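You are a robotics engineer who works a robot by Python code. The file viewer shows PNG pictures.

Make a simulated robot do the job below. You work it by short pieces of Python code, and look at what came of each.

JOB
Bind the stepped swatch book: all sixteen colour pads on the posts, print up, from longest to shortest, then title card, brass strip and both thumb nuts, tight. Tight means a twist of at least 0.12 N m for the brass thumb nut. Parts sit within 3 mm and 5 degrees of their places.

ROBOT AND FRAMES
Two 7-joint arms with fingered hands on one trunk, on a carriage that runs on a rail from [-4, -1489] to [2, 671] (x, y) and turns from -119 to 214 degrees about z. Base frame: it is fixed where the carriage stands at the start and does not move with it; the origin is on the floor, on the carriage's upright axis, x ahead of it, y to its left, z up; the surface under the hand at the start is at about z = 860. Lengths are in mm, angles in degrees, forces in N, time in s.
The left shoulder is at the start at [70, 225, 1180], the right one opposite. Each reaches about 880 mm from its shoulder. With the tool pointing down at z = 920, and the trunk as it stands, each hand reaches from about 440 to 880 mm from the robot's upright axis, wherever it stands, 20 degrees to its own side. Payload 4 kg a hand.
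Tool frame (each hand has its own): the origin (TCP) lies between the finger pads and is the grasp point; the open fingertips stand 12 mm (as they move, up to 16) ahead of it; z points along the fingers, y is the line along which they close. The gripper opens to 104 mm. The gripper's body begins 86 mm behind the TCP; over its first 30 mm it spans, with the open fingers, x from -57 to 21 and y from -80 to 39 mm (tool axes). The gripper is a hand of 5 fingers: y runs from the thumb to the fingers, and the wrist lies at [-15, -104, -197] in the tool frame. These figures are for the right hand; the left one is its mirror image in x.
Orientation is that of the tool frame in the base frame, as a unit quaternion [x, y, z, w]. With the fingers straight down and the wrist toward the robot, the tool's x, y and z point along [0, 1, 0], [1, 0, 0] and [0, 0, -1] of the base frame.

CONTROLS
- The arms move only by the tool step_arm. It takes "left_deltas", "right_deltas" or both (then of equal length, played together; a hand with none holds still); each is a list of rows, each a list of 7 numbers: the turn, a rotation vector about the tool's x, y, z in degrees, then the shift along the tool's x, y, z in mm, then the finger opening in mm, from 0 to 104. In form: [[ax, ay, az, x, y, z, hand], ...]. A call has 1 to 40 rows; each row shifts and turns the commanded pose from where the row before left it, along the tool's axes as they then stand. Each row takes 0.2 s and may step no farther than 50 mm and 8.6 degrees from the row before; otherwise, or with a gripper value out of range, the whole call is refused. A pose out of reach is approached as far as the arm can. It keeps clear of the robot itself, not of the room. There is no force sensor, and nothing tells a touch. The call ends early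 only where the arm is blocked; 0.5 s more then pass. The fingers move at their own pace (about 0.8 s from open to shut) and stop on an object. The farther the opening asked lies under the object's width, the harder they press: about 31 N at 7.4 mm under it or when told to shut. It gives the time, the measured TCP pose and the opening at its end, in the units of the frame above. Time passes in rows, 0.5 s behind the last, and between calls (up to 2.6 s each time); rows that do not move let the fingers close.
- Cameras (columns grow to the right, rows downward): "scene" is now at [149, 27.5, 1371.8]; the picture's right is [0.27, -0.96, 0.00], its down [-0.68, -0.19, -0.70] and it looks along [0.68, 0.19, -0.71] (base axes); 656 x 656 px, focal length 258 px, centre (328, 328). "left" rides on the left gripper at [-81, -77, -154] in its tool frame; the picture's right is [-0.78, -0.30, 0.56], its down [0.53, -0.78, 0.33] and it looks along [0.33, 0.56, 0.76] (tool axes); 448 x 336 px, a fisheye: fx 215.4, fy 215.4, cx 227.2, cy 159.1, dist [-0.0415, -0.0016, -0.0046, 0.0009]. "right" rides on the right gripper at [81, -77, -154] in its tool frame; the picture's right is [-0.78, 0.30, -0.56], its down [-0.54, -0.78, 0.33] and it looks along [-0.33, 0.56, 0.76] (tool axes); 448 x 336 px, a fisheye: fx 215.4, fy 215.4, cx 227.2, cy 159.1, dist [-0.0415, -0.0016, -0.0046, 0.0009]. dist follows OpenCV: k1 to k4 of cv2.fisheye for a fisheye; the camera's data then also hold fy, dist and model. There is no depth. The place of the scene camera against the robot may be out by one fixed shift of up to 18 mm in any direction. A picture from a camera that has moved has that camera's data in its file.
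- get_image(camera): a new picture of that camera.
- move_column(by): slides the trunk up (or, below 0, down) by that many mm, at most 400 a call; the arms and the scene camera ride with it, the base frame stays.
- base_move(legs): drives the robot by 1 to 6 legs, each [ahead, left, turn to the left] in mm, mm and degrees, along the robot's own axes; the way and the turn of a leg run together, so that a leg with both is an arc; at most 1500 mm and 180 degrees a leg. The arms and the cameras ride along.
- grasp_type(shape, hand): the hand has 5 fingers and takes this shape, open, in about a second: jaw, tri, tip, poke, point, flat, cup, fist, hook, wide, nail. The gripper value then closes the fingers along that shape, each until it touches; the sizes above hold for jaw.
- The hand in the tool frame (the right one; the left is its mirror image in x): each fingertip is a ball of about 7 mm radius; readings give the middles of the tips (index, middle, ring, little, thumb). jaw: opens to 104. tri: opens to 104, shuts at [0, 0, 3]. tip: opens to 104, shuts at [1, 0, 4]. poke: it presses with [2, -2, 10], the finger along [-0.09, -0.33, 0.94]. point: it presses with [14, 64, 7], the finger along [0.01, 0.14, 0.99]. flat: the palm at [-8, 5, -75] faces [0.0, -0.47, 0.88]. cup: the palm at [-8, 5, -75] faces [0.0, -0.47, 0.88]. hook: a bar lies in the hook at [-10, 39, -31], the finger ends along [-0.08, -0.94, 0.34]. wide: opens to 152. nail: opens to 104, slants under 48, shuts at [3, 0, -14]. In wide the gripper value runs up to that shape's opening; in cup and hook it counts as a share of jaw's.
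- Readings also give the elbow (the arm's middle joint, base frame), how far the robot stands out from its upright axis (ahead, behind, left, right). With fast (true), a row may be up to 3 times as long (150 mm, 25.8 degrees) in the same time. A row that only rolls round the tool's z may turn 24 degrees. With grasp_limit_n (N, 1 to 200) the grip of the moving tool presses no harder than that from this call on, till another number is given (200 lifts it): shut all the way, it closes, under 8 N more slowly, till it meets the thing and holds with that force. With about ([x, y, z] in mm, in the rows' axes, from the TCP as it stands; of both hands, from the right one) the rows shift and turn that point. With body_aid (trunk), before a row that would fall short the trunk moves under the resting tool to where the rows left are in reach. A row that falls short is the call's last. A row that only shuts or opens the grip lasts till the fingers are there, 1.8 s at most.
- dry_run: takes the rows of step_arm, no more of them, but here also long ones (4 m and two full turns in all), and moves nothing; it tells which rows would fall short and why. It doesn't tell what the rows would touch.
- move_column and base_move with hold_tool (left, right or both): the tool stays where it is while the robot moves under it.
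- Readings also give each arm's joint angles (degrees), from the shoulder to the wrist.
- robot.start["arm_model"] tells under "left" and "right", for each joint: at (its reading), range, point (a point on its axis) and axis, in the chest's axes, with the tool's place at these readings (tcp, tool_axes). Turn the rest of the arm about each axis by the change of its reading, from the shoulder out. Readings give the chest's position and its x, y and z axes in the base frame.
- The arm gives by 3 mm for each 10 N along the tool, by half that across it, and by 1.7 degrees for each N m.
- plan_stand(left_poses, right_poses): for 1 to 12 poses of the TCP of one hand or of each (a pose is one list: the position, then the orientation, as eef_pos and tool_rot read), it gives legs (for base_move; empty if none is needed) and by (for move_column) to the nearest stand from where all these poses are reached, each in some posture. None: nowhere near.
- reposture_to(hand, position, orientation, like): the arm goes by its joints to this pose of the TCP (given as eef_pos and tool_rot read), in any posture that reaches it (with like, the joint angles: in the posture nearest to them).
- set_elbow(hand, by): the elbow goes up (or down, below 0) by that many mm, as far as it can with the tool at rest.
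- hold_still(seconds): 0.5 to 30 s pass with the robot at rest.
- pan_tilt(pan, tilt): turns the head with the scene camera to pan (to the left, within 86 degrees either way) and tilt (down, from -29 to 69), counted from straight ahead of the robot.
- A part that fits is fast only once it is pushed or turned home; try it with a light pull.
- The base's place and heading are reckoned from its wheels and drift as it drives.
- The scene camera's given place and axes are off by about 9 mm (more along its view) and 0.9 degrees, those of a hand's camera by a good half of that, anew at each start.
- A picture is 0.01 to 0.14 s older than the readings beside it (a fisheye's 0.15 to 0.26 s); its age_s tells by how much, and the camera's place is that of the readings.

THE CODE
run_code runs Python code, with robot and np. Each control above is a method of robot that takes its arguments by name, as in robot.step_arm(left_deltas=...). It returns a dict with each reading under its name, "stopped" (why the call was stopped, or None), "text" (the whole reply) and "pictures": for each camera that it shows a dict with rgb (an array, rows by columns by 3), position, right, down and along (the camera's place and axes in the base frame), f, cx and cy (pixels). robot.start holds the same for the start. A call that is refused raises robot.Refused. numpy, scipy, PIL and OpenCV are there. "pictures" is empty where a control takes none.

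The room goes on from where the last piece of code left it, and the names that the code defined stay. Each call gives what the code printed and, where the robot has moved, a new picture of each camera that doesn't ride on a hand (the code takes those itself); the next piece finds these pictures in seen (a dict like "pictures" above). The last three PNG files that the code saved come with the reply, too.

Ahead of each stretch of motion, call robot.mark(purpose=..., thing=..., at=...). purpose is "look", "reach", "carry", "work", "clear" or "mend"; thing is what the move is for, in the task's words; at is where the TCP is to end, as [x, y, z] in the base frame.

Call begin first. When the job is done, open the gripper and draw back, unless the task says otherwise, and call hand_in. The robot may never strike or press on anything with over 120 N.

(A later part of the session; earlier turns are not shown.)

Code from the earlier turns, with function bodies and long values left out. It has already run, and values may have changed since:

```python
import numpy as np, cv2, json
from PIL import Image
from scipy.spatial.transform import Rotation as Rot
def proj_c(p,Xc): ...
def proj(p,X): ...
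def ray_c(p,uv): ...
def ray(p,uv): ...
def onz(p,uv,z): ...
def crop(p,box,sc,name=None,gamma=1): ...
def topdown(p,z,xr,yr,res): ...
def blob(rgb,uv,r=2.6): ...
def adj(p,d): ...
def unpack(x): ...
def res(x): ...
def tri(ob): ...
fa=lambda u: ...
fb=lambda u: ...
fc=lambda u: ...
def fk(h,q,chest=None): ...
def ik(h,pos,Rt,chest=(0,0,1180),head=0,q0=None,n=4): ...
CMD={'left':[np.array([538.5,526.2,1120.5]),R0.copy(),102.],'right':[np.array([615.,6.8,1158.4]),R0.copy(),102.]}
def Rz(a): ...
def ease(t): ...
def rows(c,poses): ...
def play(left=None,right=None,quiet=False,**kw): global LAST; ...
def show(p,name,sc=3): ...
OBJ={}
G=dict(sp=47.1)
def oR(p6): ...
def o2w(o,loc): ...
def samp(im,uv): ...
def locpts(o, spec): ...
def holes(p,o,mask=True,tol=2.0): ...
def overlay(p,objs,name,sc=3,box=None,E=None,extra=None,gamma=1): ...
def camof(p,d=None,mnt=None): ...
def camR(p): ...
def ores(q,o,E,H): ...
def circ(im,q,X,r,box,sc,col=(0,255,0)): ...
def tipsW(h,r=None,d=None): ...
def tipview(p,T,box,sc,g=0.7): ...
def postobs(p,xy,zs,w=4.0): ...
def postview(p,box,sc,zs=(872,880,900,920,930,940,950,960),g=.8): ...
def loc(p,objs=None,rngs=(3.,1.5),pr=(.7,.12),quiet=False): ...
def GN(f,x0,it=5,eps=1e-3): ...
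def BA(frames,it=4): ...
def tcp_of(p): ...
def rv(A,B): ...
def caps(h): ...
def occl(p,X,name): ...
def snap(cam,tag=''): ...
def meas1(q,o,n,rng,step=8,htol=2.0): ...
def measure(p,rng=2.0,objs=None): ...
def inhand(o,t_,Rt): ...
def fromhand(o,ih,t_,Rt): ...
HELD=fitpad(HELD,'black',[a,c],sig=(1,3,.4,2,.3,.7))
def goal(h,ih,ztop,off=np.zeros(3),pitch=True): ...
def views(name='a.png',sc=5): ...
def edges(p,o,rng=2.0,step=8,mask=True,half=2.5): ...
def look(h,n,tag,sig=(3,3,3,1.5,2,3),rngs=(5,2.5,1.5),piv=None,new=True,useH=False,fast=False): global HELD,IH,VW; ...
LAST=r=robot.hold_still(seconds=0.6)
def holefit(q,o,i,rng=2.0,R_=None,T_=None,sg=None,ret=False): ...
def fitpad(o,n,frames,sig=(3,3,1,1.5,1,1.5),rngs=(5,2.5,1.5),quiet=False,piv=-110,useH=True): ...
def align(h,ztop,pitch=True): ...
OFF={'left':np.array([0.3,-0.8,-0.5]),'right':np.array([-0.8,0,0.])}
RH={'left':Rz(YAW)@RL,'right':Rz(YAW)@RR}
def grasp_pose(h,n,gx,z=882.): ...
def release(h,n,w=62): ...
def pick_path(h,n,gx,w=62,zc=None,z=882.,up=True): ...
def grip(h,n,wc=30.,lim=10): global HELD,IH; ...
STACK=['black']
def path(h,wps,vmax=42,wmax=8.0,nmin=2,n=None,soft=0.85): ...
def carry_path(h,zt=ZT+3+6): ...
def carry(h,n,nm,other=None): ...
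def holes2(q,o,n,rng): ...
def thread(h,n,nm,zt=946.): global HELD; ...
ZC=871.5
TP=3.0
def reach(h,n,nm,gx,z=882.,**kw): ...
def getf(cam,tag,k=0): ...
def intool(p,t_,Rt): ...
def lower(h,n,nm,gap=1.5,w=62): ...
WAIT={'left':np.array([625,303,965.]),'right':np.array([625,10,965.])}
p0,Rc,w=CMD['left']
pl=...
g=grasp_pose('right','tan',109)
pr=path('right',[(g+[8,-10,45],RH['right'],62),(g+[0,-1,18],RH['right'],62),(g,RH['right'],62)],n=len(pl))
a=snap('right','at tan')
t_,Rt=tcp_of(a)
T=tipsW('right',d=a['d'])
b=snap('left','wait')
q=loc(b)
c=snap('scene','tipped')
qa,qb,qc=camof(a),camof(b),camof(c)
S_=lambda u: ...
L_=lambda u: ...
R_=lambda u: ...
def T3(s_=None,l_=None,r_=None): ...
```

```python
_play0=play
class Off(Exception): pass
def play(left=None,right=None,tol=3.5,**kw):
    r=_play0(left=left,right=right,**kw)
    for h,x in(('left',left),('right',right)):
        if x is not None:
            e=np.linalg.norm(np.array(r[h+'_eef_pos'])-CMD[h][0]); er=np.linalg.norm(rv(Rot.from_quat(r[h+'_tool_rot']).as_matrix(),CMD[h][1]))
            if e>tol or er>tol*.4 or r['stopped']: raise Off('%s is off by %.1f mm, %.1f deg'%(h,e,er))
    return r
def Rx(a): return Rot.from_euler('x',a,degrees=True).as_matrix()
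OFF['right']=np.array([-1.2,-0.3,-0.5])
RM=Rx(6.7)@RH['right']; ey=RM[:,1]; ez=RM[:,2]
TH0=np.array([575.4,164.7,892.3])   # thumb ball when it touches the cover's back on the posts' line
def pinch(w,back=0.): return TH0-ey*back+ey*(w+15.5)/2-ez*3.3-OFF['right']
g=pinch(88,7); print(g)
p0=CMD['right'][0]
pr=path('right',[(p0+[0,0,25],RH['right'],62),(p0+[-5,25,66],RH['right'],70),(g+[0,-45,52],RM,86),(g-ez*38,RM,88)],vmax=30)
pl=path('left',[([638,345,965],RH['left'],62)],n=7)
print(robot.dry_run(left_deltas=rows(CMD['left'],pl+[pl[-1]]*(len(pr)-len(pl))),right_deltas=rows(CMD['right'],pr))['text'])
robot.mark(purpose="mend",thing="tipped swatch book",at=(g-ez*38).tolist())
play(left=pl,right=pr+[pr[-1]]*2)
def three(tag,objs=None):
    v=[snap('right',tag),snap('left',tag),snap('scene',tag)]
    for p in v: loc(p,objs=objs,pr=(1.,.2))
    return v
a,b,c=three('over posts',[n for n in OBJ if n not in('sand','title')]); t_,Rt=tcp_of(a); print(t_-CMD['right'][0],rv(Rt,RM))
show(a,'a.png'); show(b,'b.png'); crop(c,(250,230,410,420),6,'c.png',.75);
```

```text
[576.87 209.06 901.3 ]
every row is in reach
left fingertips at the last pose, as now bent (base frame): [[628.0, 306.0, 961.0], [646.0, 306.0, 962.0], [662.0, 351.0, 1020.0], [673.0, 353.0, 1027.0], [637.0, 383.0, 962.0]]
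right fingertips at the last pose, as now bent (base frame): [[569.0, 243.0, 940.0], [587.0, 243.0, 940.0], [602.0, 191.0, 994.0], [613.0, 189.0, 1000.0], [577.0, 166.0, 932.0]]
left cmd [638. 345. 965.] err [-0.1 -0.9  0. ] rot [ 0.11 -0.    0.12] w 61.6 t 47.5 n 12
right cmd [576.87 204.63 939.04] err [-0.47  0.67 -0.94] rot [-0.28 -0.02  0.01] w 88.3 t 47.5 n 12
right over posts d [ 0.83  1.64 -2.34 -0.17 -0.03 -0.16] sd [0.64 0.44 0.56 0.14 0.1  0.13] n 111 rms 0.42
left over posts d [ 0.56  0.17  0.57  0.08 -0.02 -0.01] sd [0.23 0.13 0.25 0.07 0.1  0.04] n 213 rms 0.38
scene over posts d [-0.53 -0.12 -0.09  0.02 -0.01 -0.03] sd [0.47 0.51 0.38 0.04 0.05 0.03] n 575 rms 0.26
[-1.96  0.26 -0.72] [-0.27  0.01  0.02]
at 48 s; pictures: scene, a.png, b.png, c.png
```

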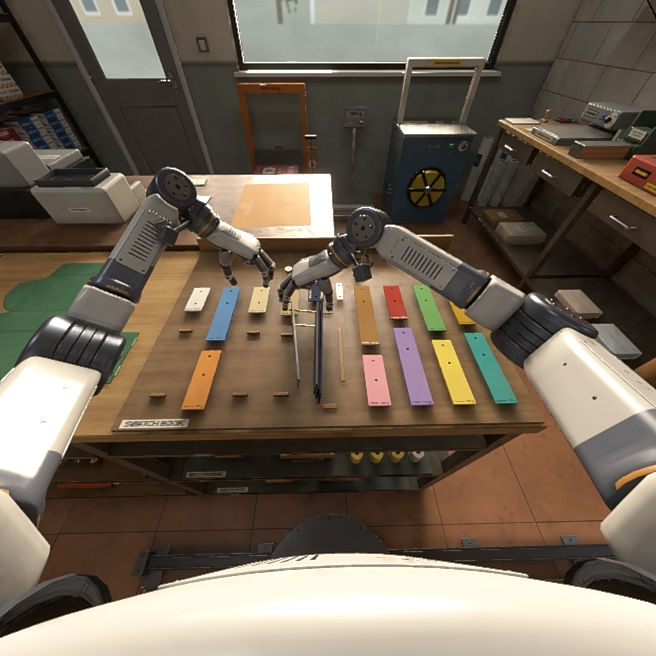

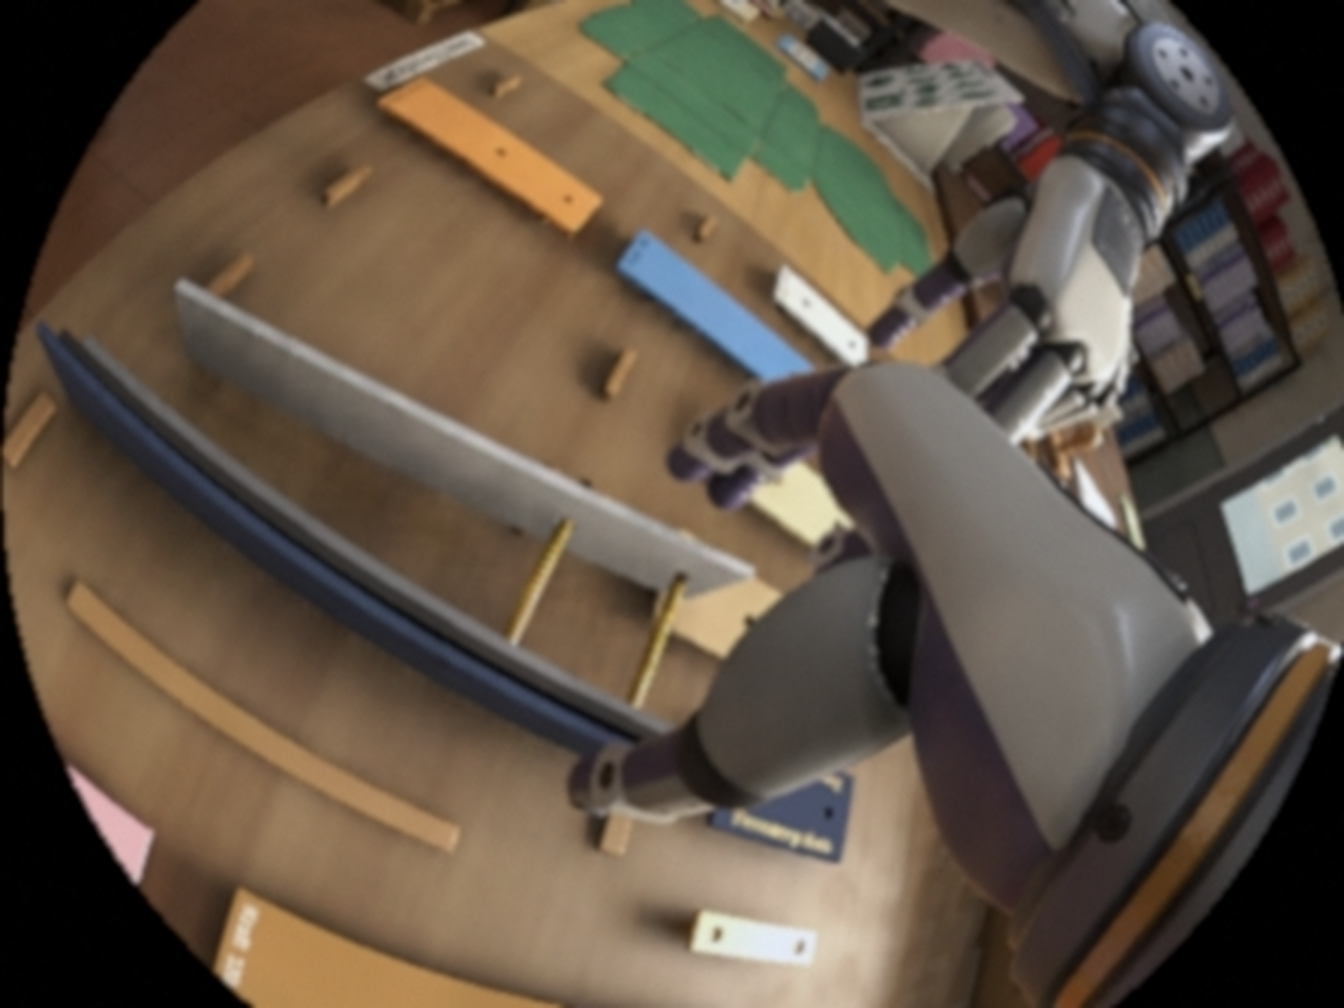

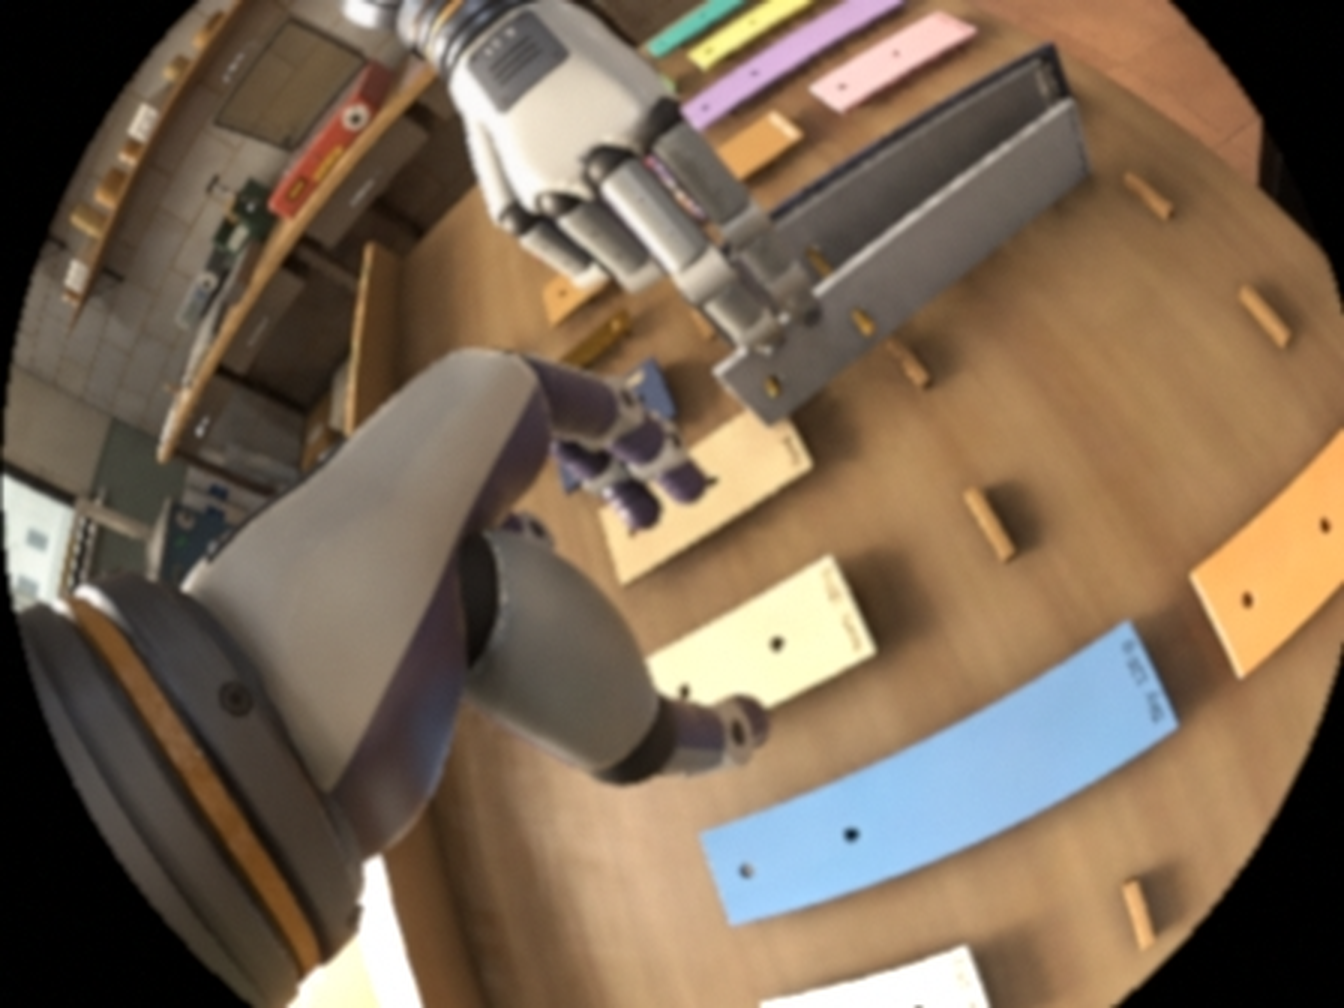

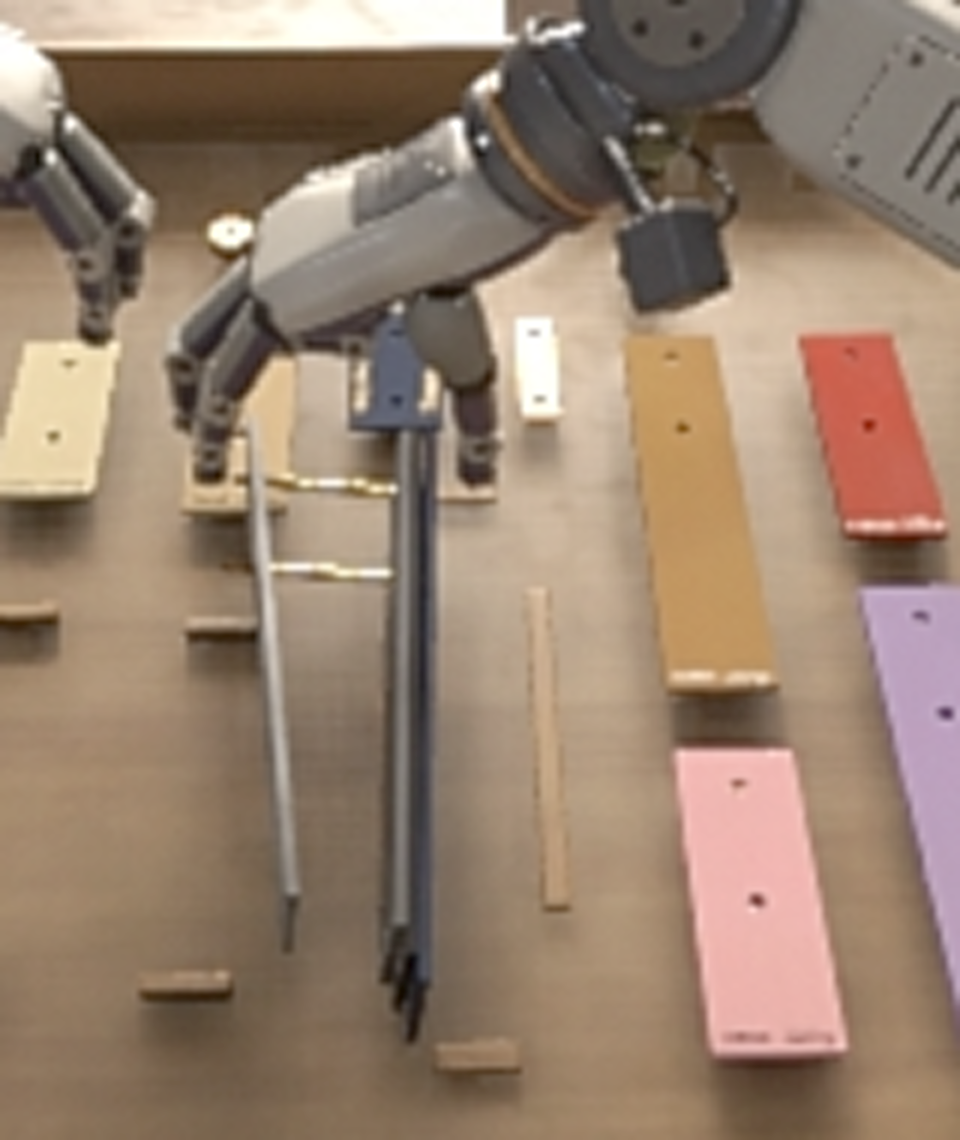

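```python
OFF['right']=np.array([-1.5,0,-0.6])
g=pinch(88,7)
robot.mark(purpose="mend",thing="tipped swatch book",at=g.tolist())
pr=path('right',[(g,RM,88)],vmax=10)
play(right=pr+[pr[-1]]*2); print(LAST['right_fingertips'])
LM=[n for n in OBJ if n not in('sand','title')]
a,b,c=three('at posts',LM); t_,Rt=tcp_of(a); print(t_-CMD['right'][0],rv(Rt,RM))
def three_view(a,b,c):
    Image.fromarray(np.hstack([crop(a,(120,100,300,290),5,gamma=.7),crop(b,(190,30,370,220),5,gamma=.7)])).save('a.png'); crop(c,(265,265,365,420),7,'c.png',.75)
three_view(a,b,c); print(tipsW('right',d=a['d']))
```

```text
right cmd [577.17 208.76 901.4 ] err [ 0.43  0.34 -0.5 ] rot [-0.28 -0.02  0.01] w 88.3 t 49.4 n 9
[[8.8, 51.1, 3.9], [-7.6, 50.9, 3.7], [-25.3, -7.4, -56.2], [-36.3, -8.1, -62.5], [-0.1, -51.9, 3.1]]
right at posts d [-0.27  1.04 -0.63 -0.03 -0.01 -0.11] sd [0.63 0.39 0.54 0.14 0.08 0.13] n 110 rms 0.36
left at posts d [ 0.45 -0.07  0.6   0.04 -0.07  0.  ] sd [0.28 0.17 0.27 0.09 0.13 0.04] n 189 rms 0.42
scene at posts d [-0.55  0.13 -0.19  0.   -0.02 -0.03] sd [0.51 0.57 0.4  0.04 0.06 0.03] n 511 rms 0.32
[-0.67  0.   -2.05] [-0.28  0.05  0.04]
[[568.94 261.43 902.09]
 [585.33 261.08 902.26]
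 [602.53 196.33 955.29]
 [613.52 194.85 961.47]
 [577.03 158.91 891.41]]
at 49 s; pictures: scene, a.png, c.png
```

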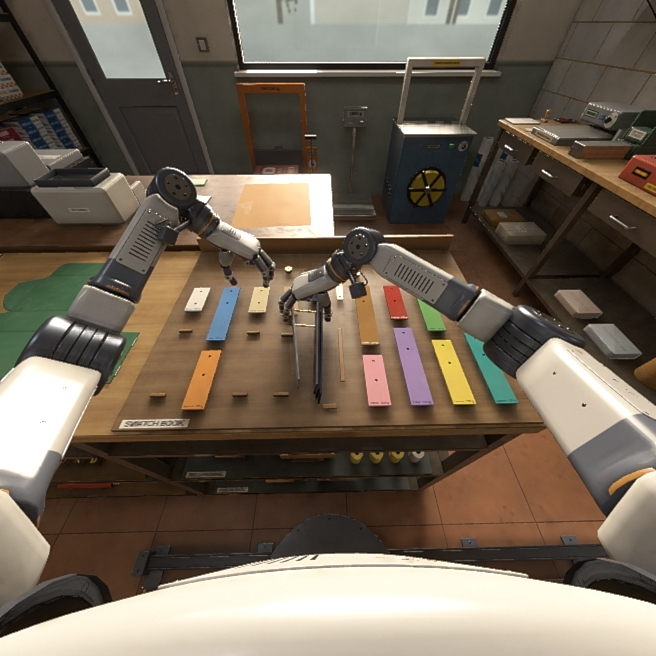

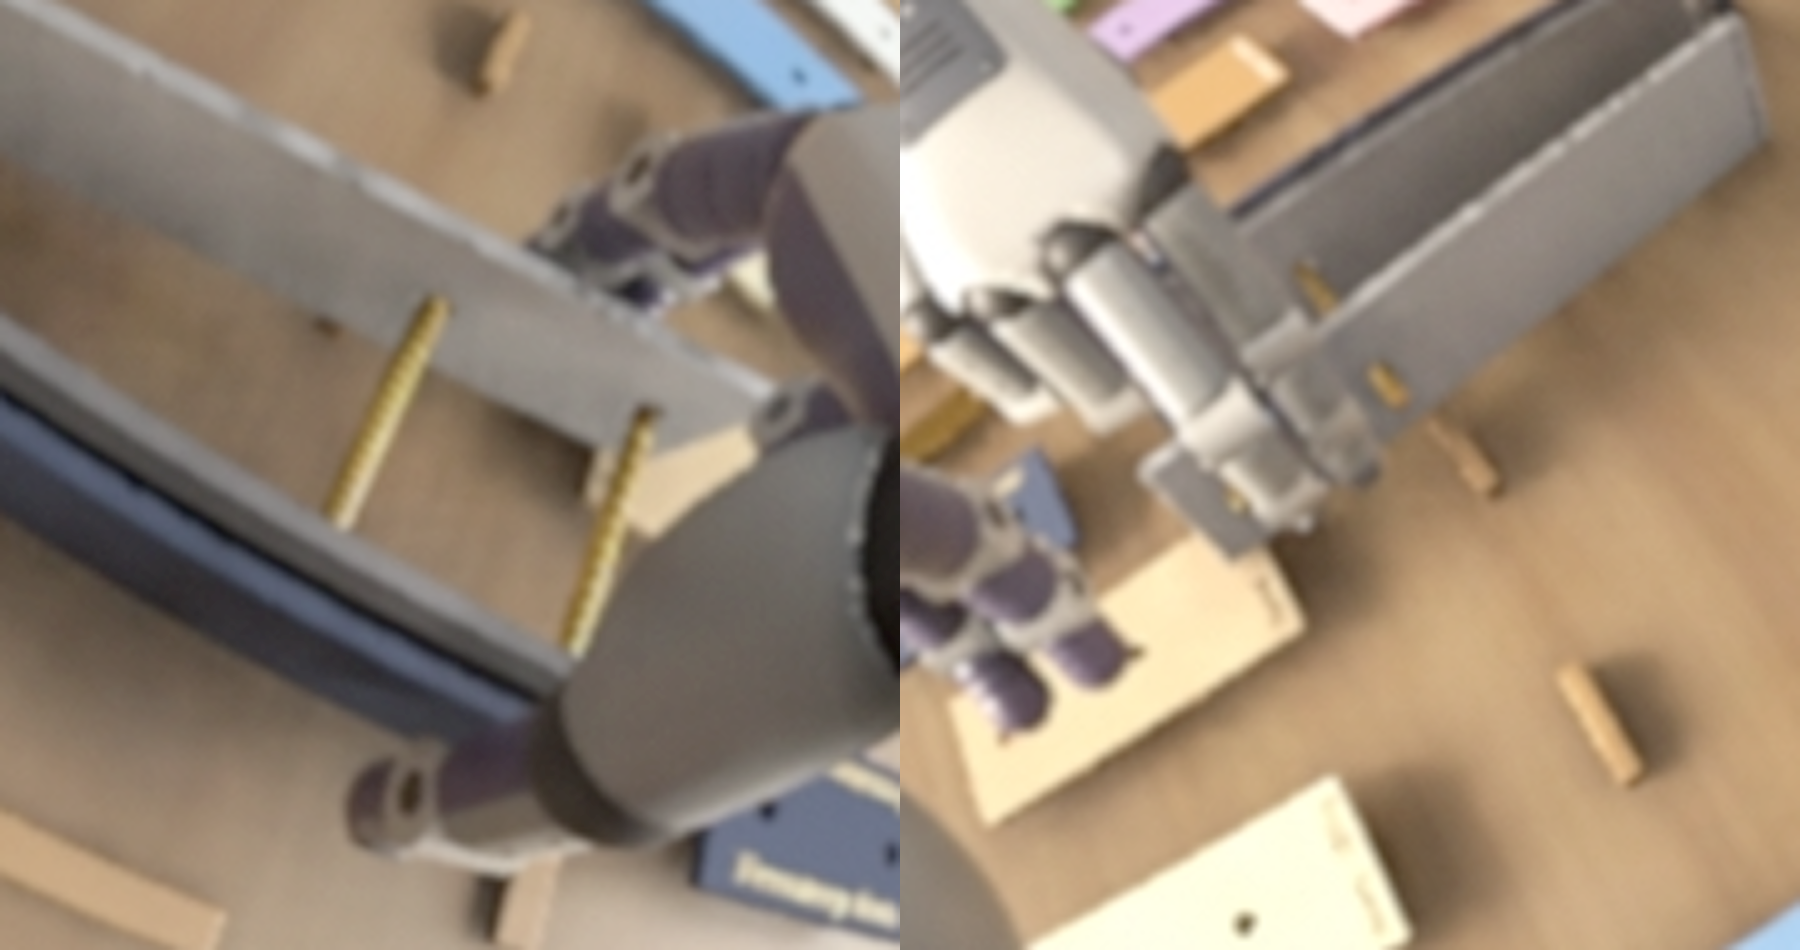

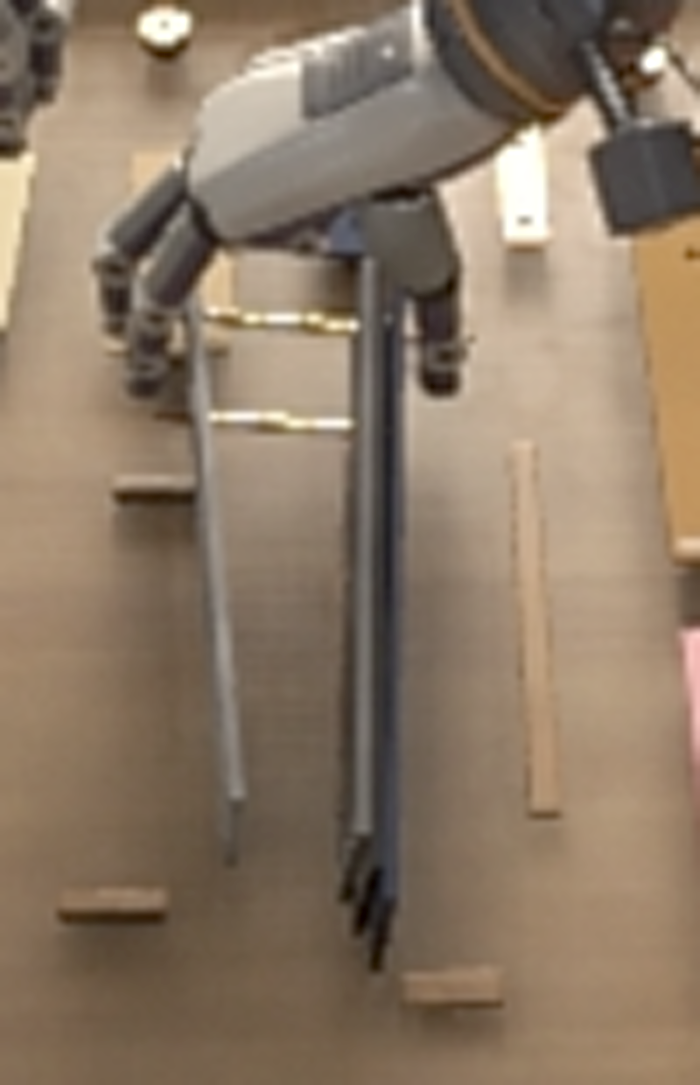

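```python
OFF['right']=np.array([-1.0,0,-1.4])
pr=[[pinch(w,bk),RM,w] for w,bk in[(80,4),(73,1.5),(68,0.5),(64,0.5),(60,0.5),(56,0.5),(52,0.5),(48,0.5)]]
robot.mark(purpose="mend",thing="light grey colour pad",at=pr[-1][0].tolist())
play(right=pr+[pr[-1]]*2,grasp_limit_n=10); print(LAST['right_fingertips'])
a,b,c=three('pinch1',LM); three_view(a,b,c); print(tipsW('right',d=a['d']))
```

```text
right cmd [576.59 195.35 900.62] err [-0.49  1.05 -0.72] rot [-0.28 -0.02  0.01] w 48.6 t 51.9 n 10
[[9.7, 31.0, 3.8], [-8.4, 31.3, 3.6], [-25.3, -7.4, -56.2], [-36.3, -8.1, -62.5], [0.0, -33.8, 2.8]]
right pinch1 d [-0.05  0.71 -1.71 -0.22 -0.04 -0.17] sd [0.65 0.32 0.56 0.14 0.08 0.13] n 113 rms 0.38
left pinch1 d [ 0.51 -0.11  0.59  0.07 -0.03  0.  ] sd [0.23 0.13 0.25 0.07 0.1  0.04] n 208 rms 0.38
scene pinch1 d [-0.47  0.12 -0.09  0.   -0.01 -0.03] sd [0.51 0.56 0.4  0.04 0.06 0.03] n 514 rms 0.28
[[566.63 228.43 897.76]
 [584.73 228.54 897.99]
 [601.21 183.45 953.27]
 [612.19 181.98 959.46]
 [575.75 163.81 891.75]]
at 53 s; pictures: scene, a.png, c.png
```

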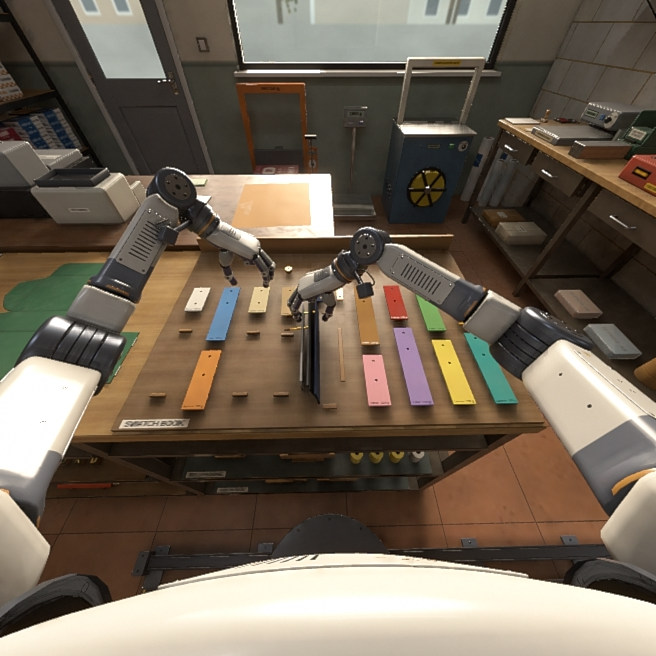

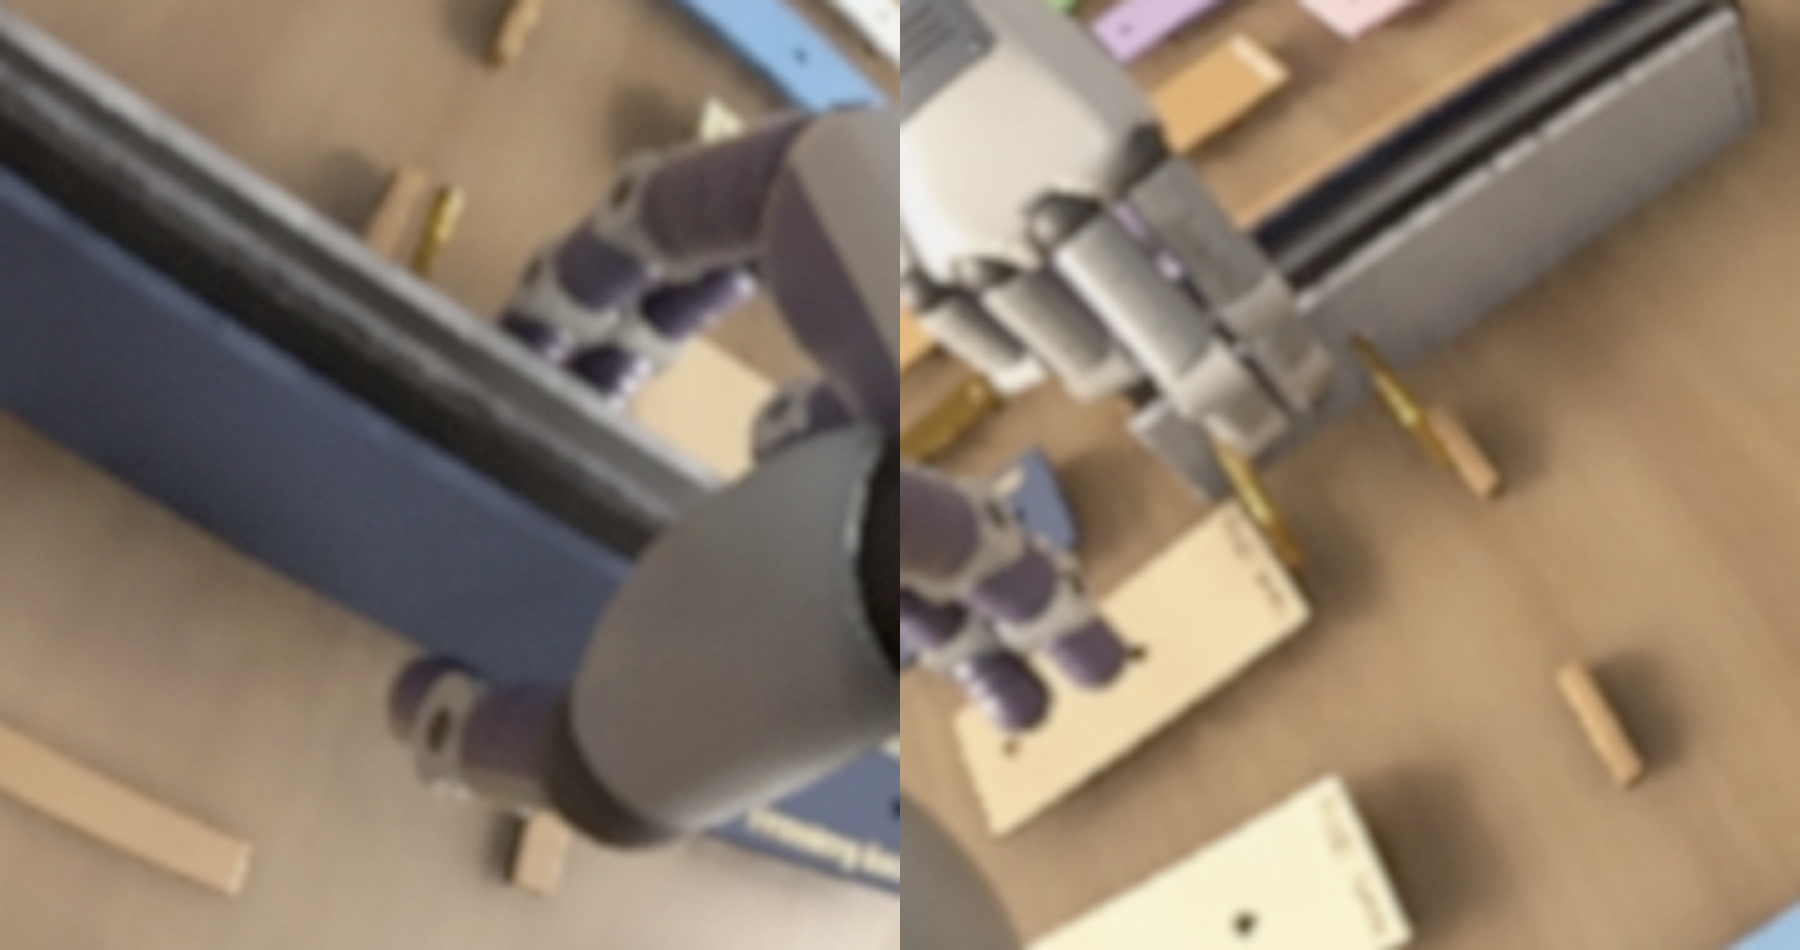

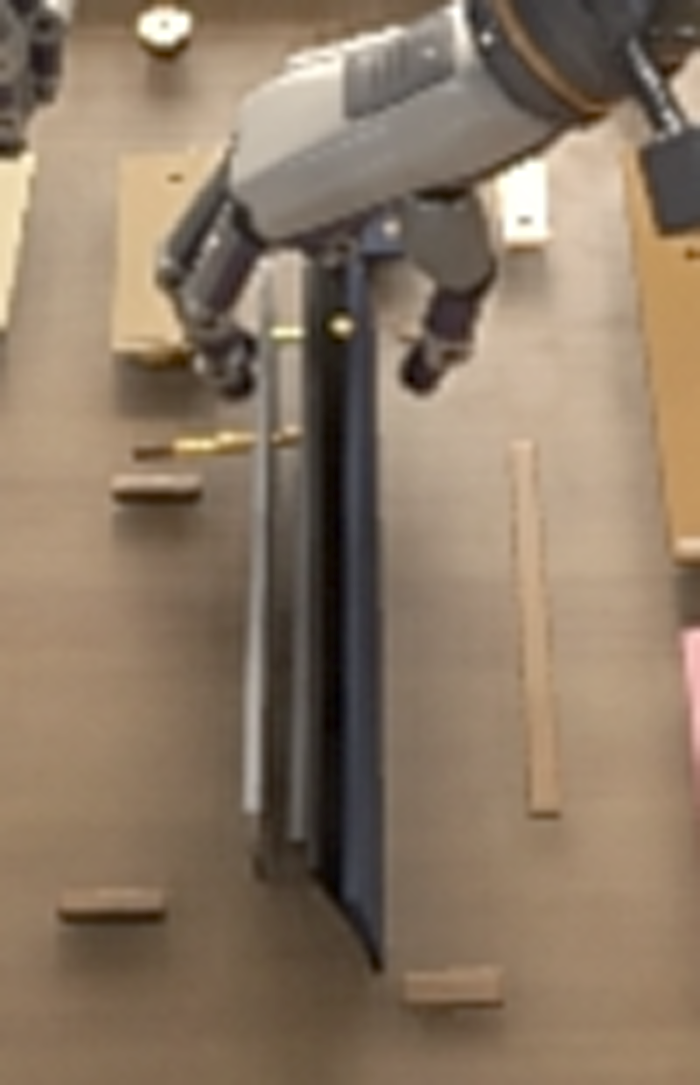

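```python
crop(b,(225,5,375,155),8,'b.png',.7); crop(a,(0,70,270,260),5,'a.png',.6); crop(c,(275,300,345,415),11,'c.png',.65);
```

```text
at 53 s; pictures: b.png, a.png, c.png
```

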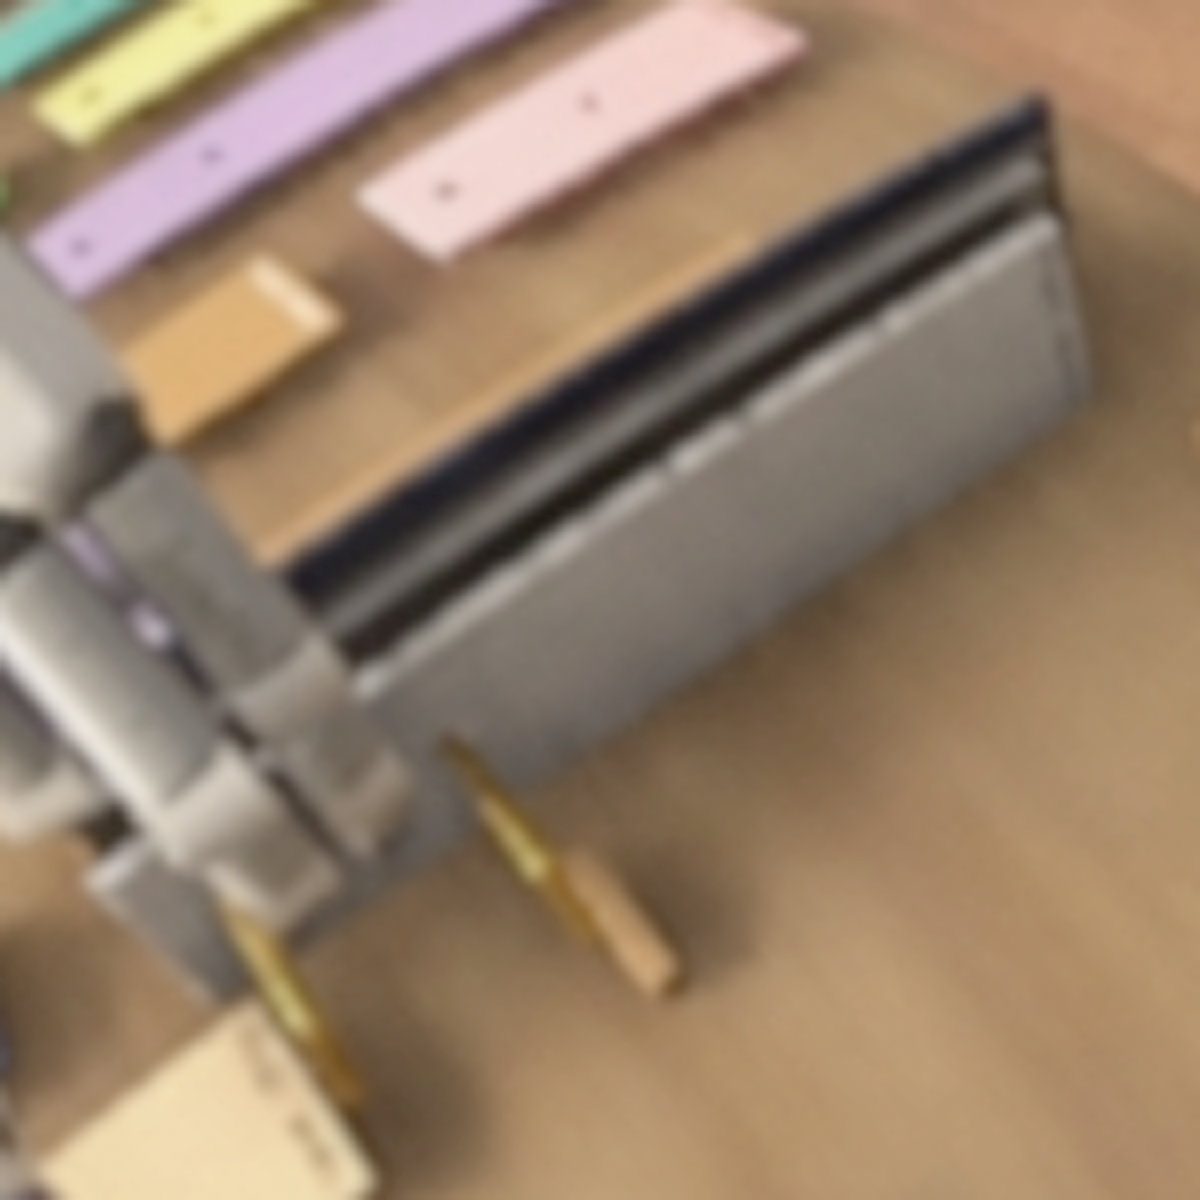

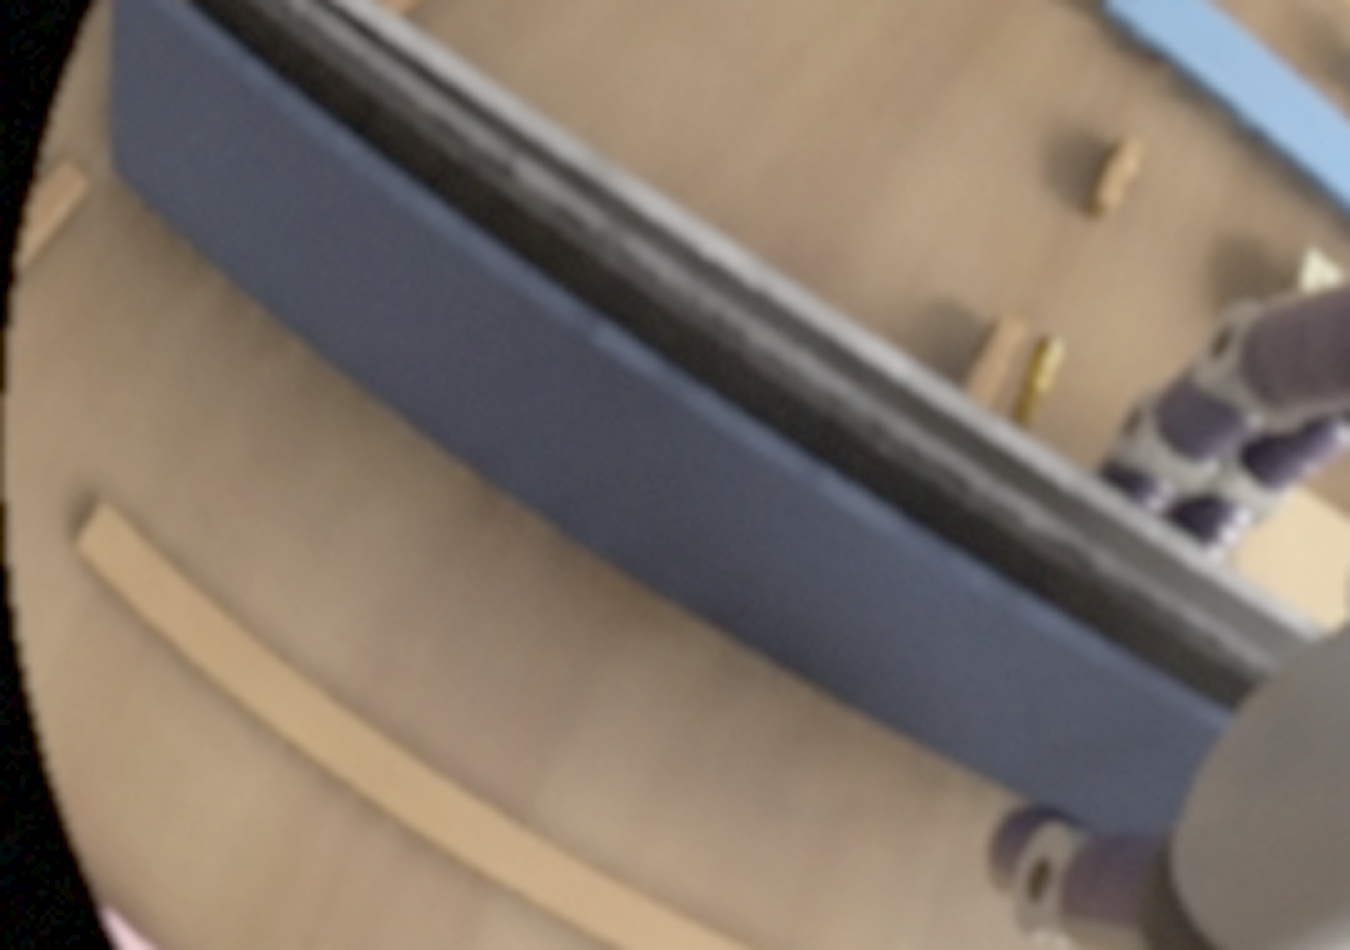

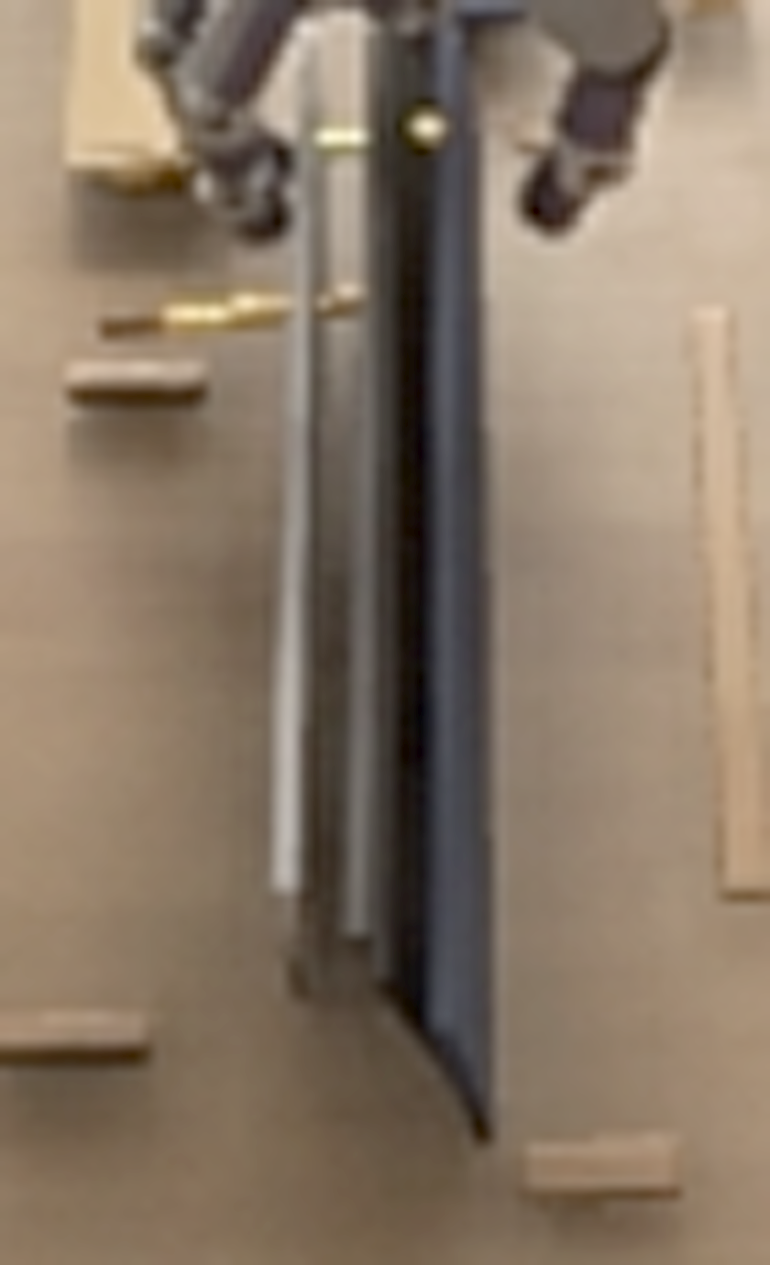

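```python
qa,qb,qc=camof(a),camof(b),camof(c)
S_=lambda u:np.array(u)/11+[274.5,299.5]
L_=lambda u:np.array(u)/8+[224.5,4.5]
R_=lambda u:np.array(u)/5+[-.5,69.5]
for nm,k in {'near tip':((100,328),(590,935),(1052,342)),'near post at lg':((290,305),(452,745),None),'near shoulder':((163,318),(548,878),None),
 'cover top near':((436,1030),(1042,98),None),'cover bot near':((486,1138),None,(115,170)),'grey top near':((358,935),(1035,170),None),'lg top near':((287,890),(1050,220),None),'lg bot near':((298,997),(1092,400),None),
 'lg top far':((312,30),(88,885),None),'far tip':((115,182),(355,1100),None)}.items():
    print(nm,*T3(*k))
def ony(p,uv,x):
    d=ray(p,uv); return p['position']+d*(x-p['position'][0])/d[0]
def online(p,uv,q2,uvs):
    """intersect a ray with the plane through another camera's image line"""
    n=np.cross(ray(q2,uvs[0]),ray(q2,uvs[1])); d=ray(p,uv); return p['position']+d*((q2['position']-p['position'])@n)/(d@n)
for u in[(300,90),(600,330),(970,575),(1200,715)]: print('cover top',online(qa,R_(u),qc,[S_((446,60)),S_((438,1000))]))
for u in[(300,340),(600,565),(1000,795)]: print('cover bottom',online(qa,R_(u),qc,[S_((480,160)),S_((494,1100))]))
```

```text
near tip [550.68 264.2  885.16] [array([-0.1, -0.3]), array([0.1, 0.1]), array([-0.7,  0.1])]
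near post at lg [550.26 220.8  891.99] [array([ 0.2, -0.2]), array([0.5, 0.1])]
near shoulder [551.15 250.23 885.96] [array([-0.1,  0.1]), array([-0.3, -0.1])]
cover top near [365.16 186.26 914.91] [array([ 0.3, -0.2]), array([0.4, 0.1])]
cover bot near [365.3  179.62 868.93] [array([-0.2, -0.1]), array([-0.3,  0.2])]
grey top near [384.4  200.64 913.02] [array([ 0.1, -0.1]), array([0.2, 0.1])]
lg top near [393.99 213.62 912.58] [array([ 0.1, -0.1]), array([0.2, 0.1])]
lg bot near [394.98 215.8  867.36] [array([-0.2,  0.2]), array([-0.3, -0.1])]
lg top far [615.14 217.02 912.74] [array([ 0. , -0.1]), array([0.2, 0. ])]
far tip [597.65 264.12 882.45] [array([ 0.2, -0.4]), array([0.8, 0.2])]
cover top [421.87 186.03 922.98]
cover top [481.   186.11 919.04]
cover top [542.08 186.07 917.96]
cover top [585.98 186.07 916.49]
cover bottom [428.66 178.09 872.38]
cover bottom [496.58 178.69 867.88]
cover bottom [581.37 179.4  864.96]
at 53 s; pictures: none, as the robot has not moved
```

```python
def cage(x,T,F,dw=17.):
    """TCP command from the thumb ball T and the finger balls F, given as (y,z)"""
    T=np.array(T,float); F=np.array(F,float); d=F-T; ang=np.degrees(np.arctan2(d[1],d[0])); Rm=Rx(ang)@RH['right']
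    m=np.r_[x,(T+F)/2]+Rm[:,1]*1.2-Rm[:,2]*3.3
    return [m-OFF['right'],Rm,float(np.linalg.norm(d)-dw)]
OFF['right']=np.array([-1.0,0.8,-1.2])
T_=(164.2,892.3)
pr=[cage(575,T_,F) for F in[(232.5,897),(232.5,893),(232.5,889.5),(227,889.5),(222,890.5),(217,892),(212,893.3),(207,894.3),(202,895),(197,895.6),(192,895.6)]]
for k in pr[1:3]: k[2]=pr[0][2]
print([ (k[0].round(1).tolist(),round(k[2],1)) for k in pr])
robot.mark(purpose="mend",thing="light grey colour pad",at=pr[-1][0].tolist())
play(right=pr+[pr[-1]]*2,grasp_limit_n=10); print(LAST['right_fingertips'])
a,b,c=three('pinch2',LM); print(tipsW('right',d=a['d']))
crop(b,(225,5,375,155),8,'b.png',.7); crop(a,(0,70,270,260),5,'a.png',.6); crop(c,(275,300,345,415),11,'c.png',.65);
```

```text
[([576.0, 198.5, 899.2], 51.5), ([576.0, 198.7, 897.2], 51.5), ([576.0, 198.9, 895.3], 51.5), ([576.0, 196.1, 895.3], 45.9), ([576.0, 193.6, 895.9], 40.8), ([576.0, 191.0, 896.6], 35.8), ([576.0, 188.4, 897.3], 30.8), ([576.0, 185.8, 897.9], 25.8), ([576.0, 183.3, 898.2], 20.9), ([576.0, 180.7, 898.6], 16.0), ([576.0, 178.1, 898.6], 11.0)]
right cmd [576.01 178.1  898.57] err [ 0.19 -0.    0.03] rot [-0.35 -0.14  0.11] w 16.1 t 56.4 n 13
[[7.5, 12.4, 3.5], [-8.8, 11.8, 3.0], [-24.9, -7.3, -61.3], [-35.8, -6.4, -67.0], [0.2, -15.5, 1.9]]
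right pinch2 d [-0.11  0.66 -1.11 -0.15 -0.02 -0.05] sd [0.31 0.21 0.57 0.13 0.08 0.07] n 139 rms 0.33
left pinch2 d [ 0.33 -0.15  0.63  0.08 -0.01  0.  ] sd [0.22 0.13 0.25 0.07 0.09 0.04] n 211 rms 0.38
scene pinch2 d [-0.39 -0.09  0.03  0.02  0.   -0.02] sd [0.5  0.53 0.4  0.04 0.06 0.03] n 527 rms 0.26
[[568.66 191.51 895.35]
 [584.96 190.78 895.82]
 [600.79 164.68 957.68]
 [611.68 164.9  963.47]
 [575.83 163.56 893.91]]
at 56 s; pictures: scene, b.png, a.png, c.png
```

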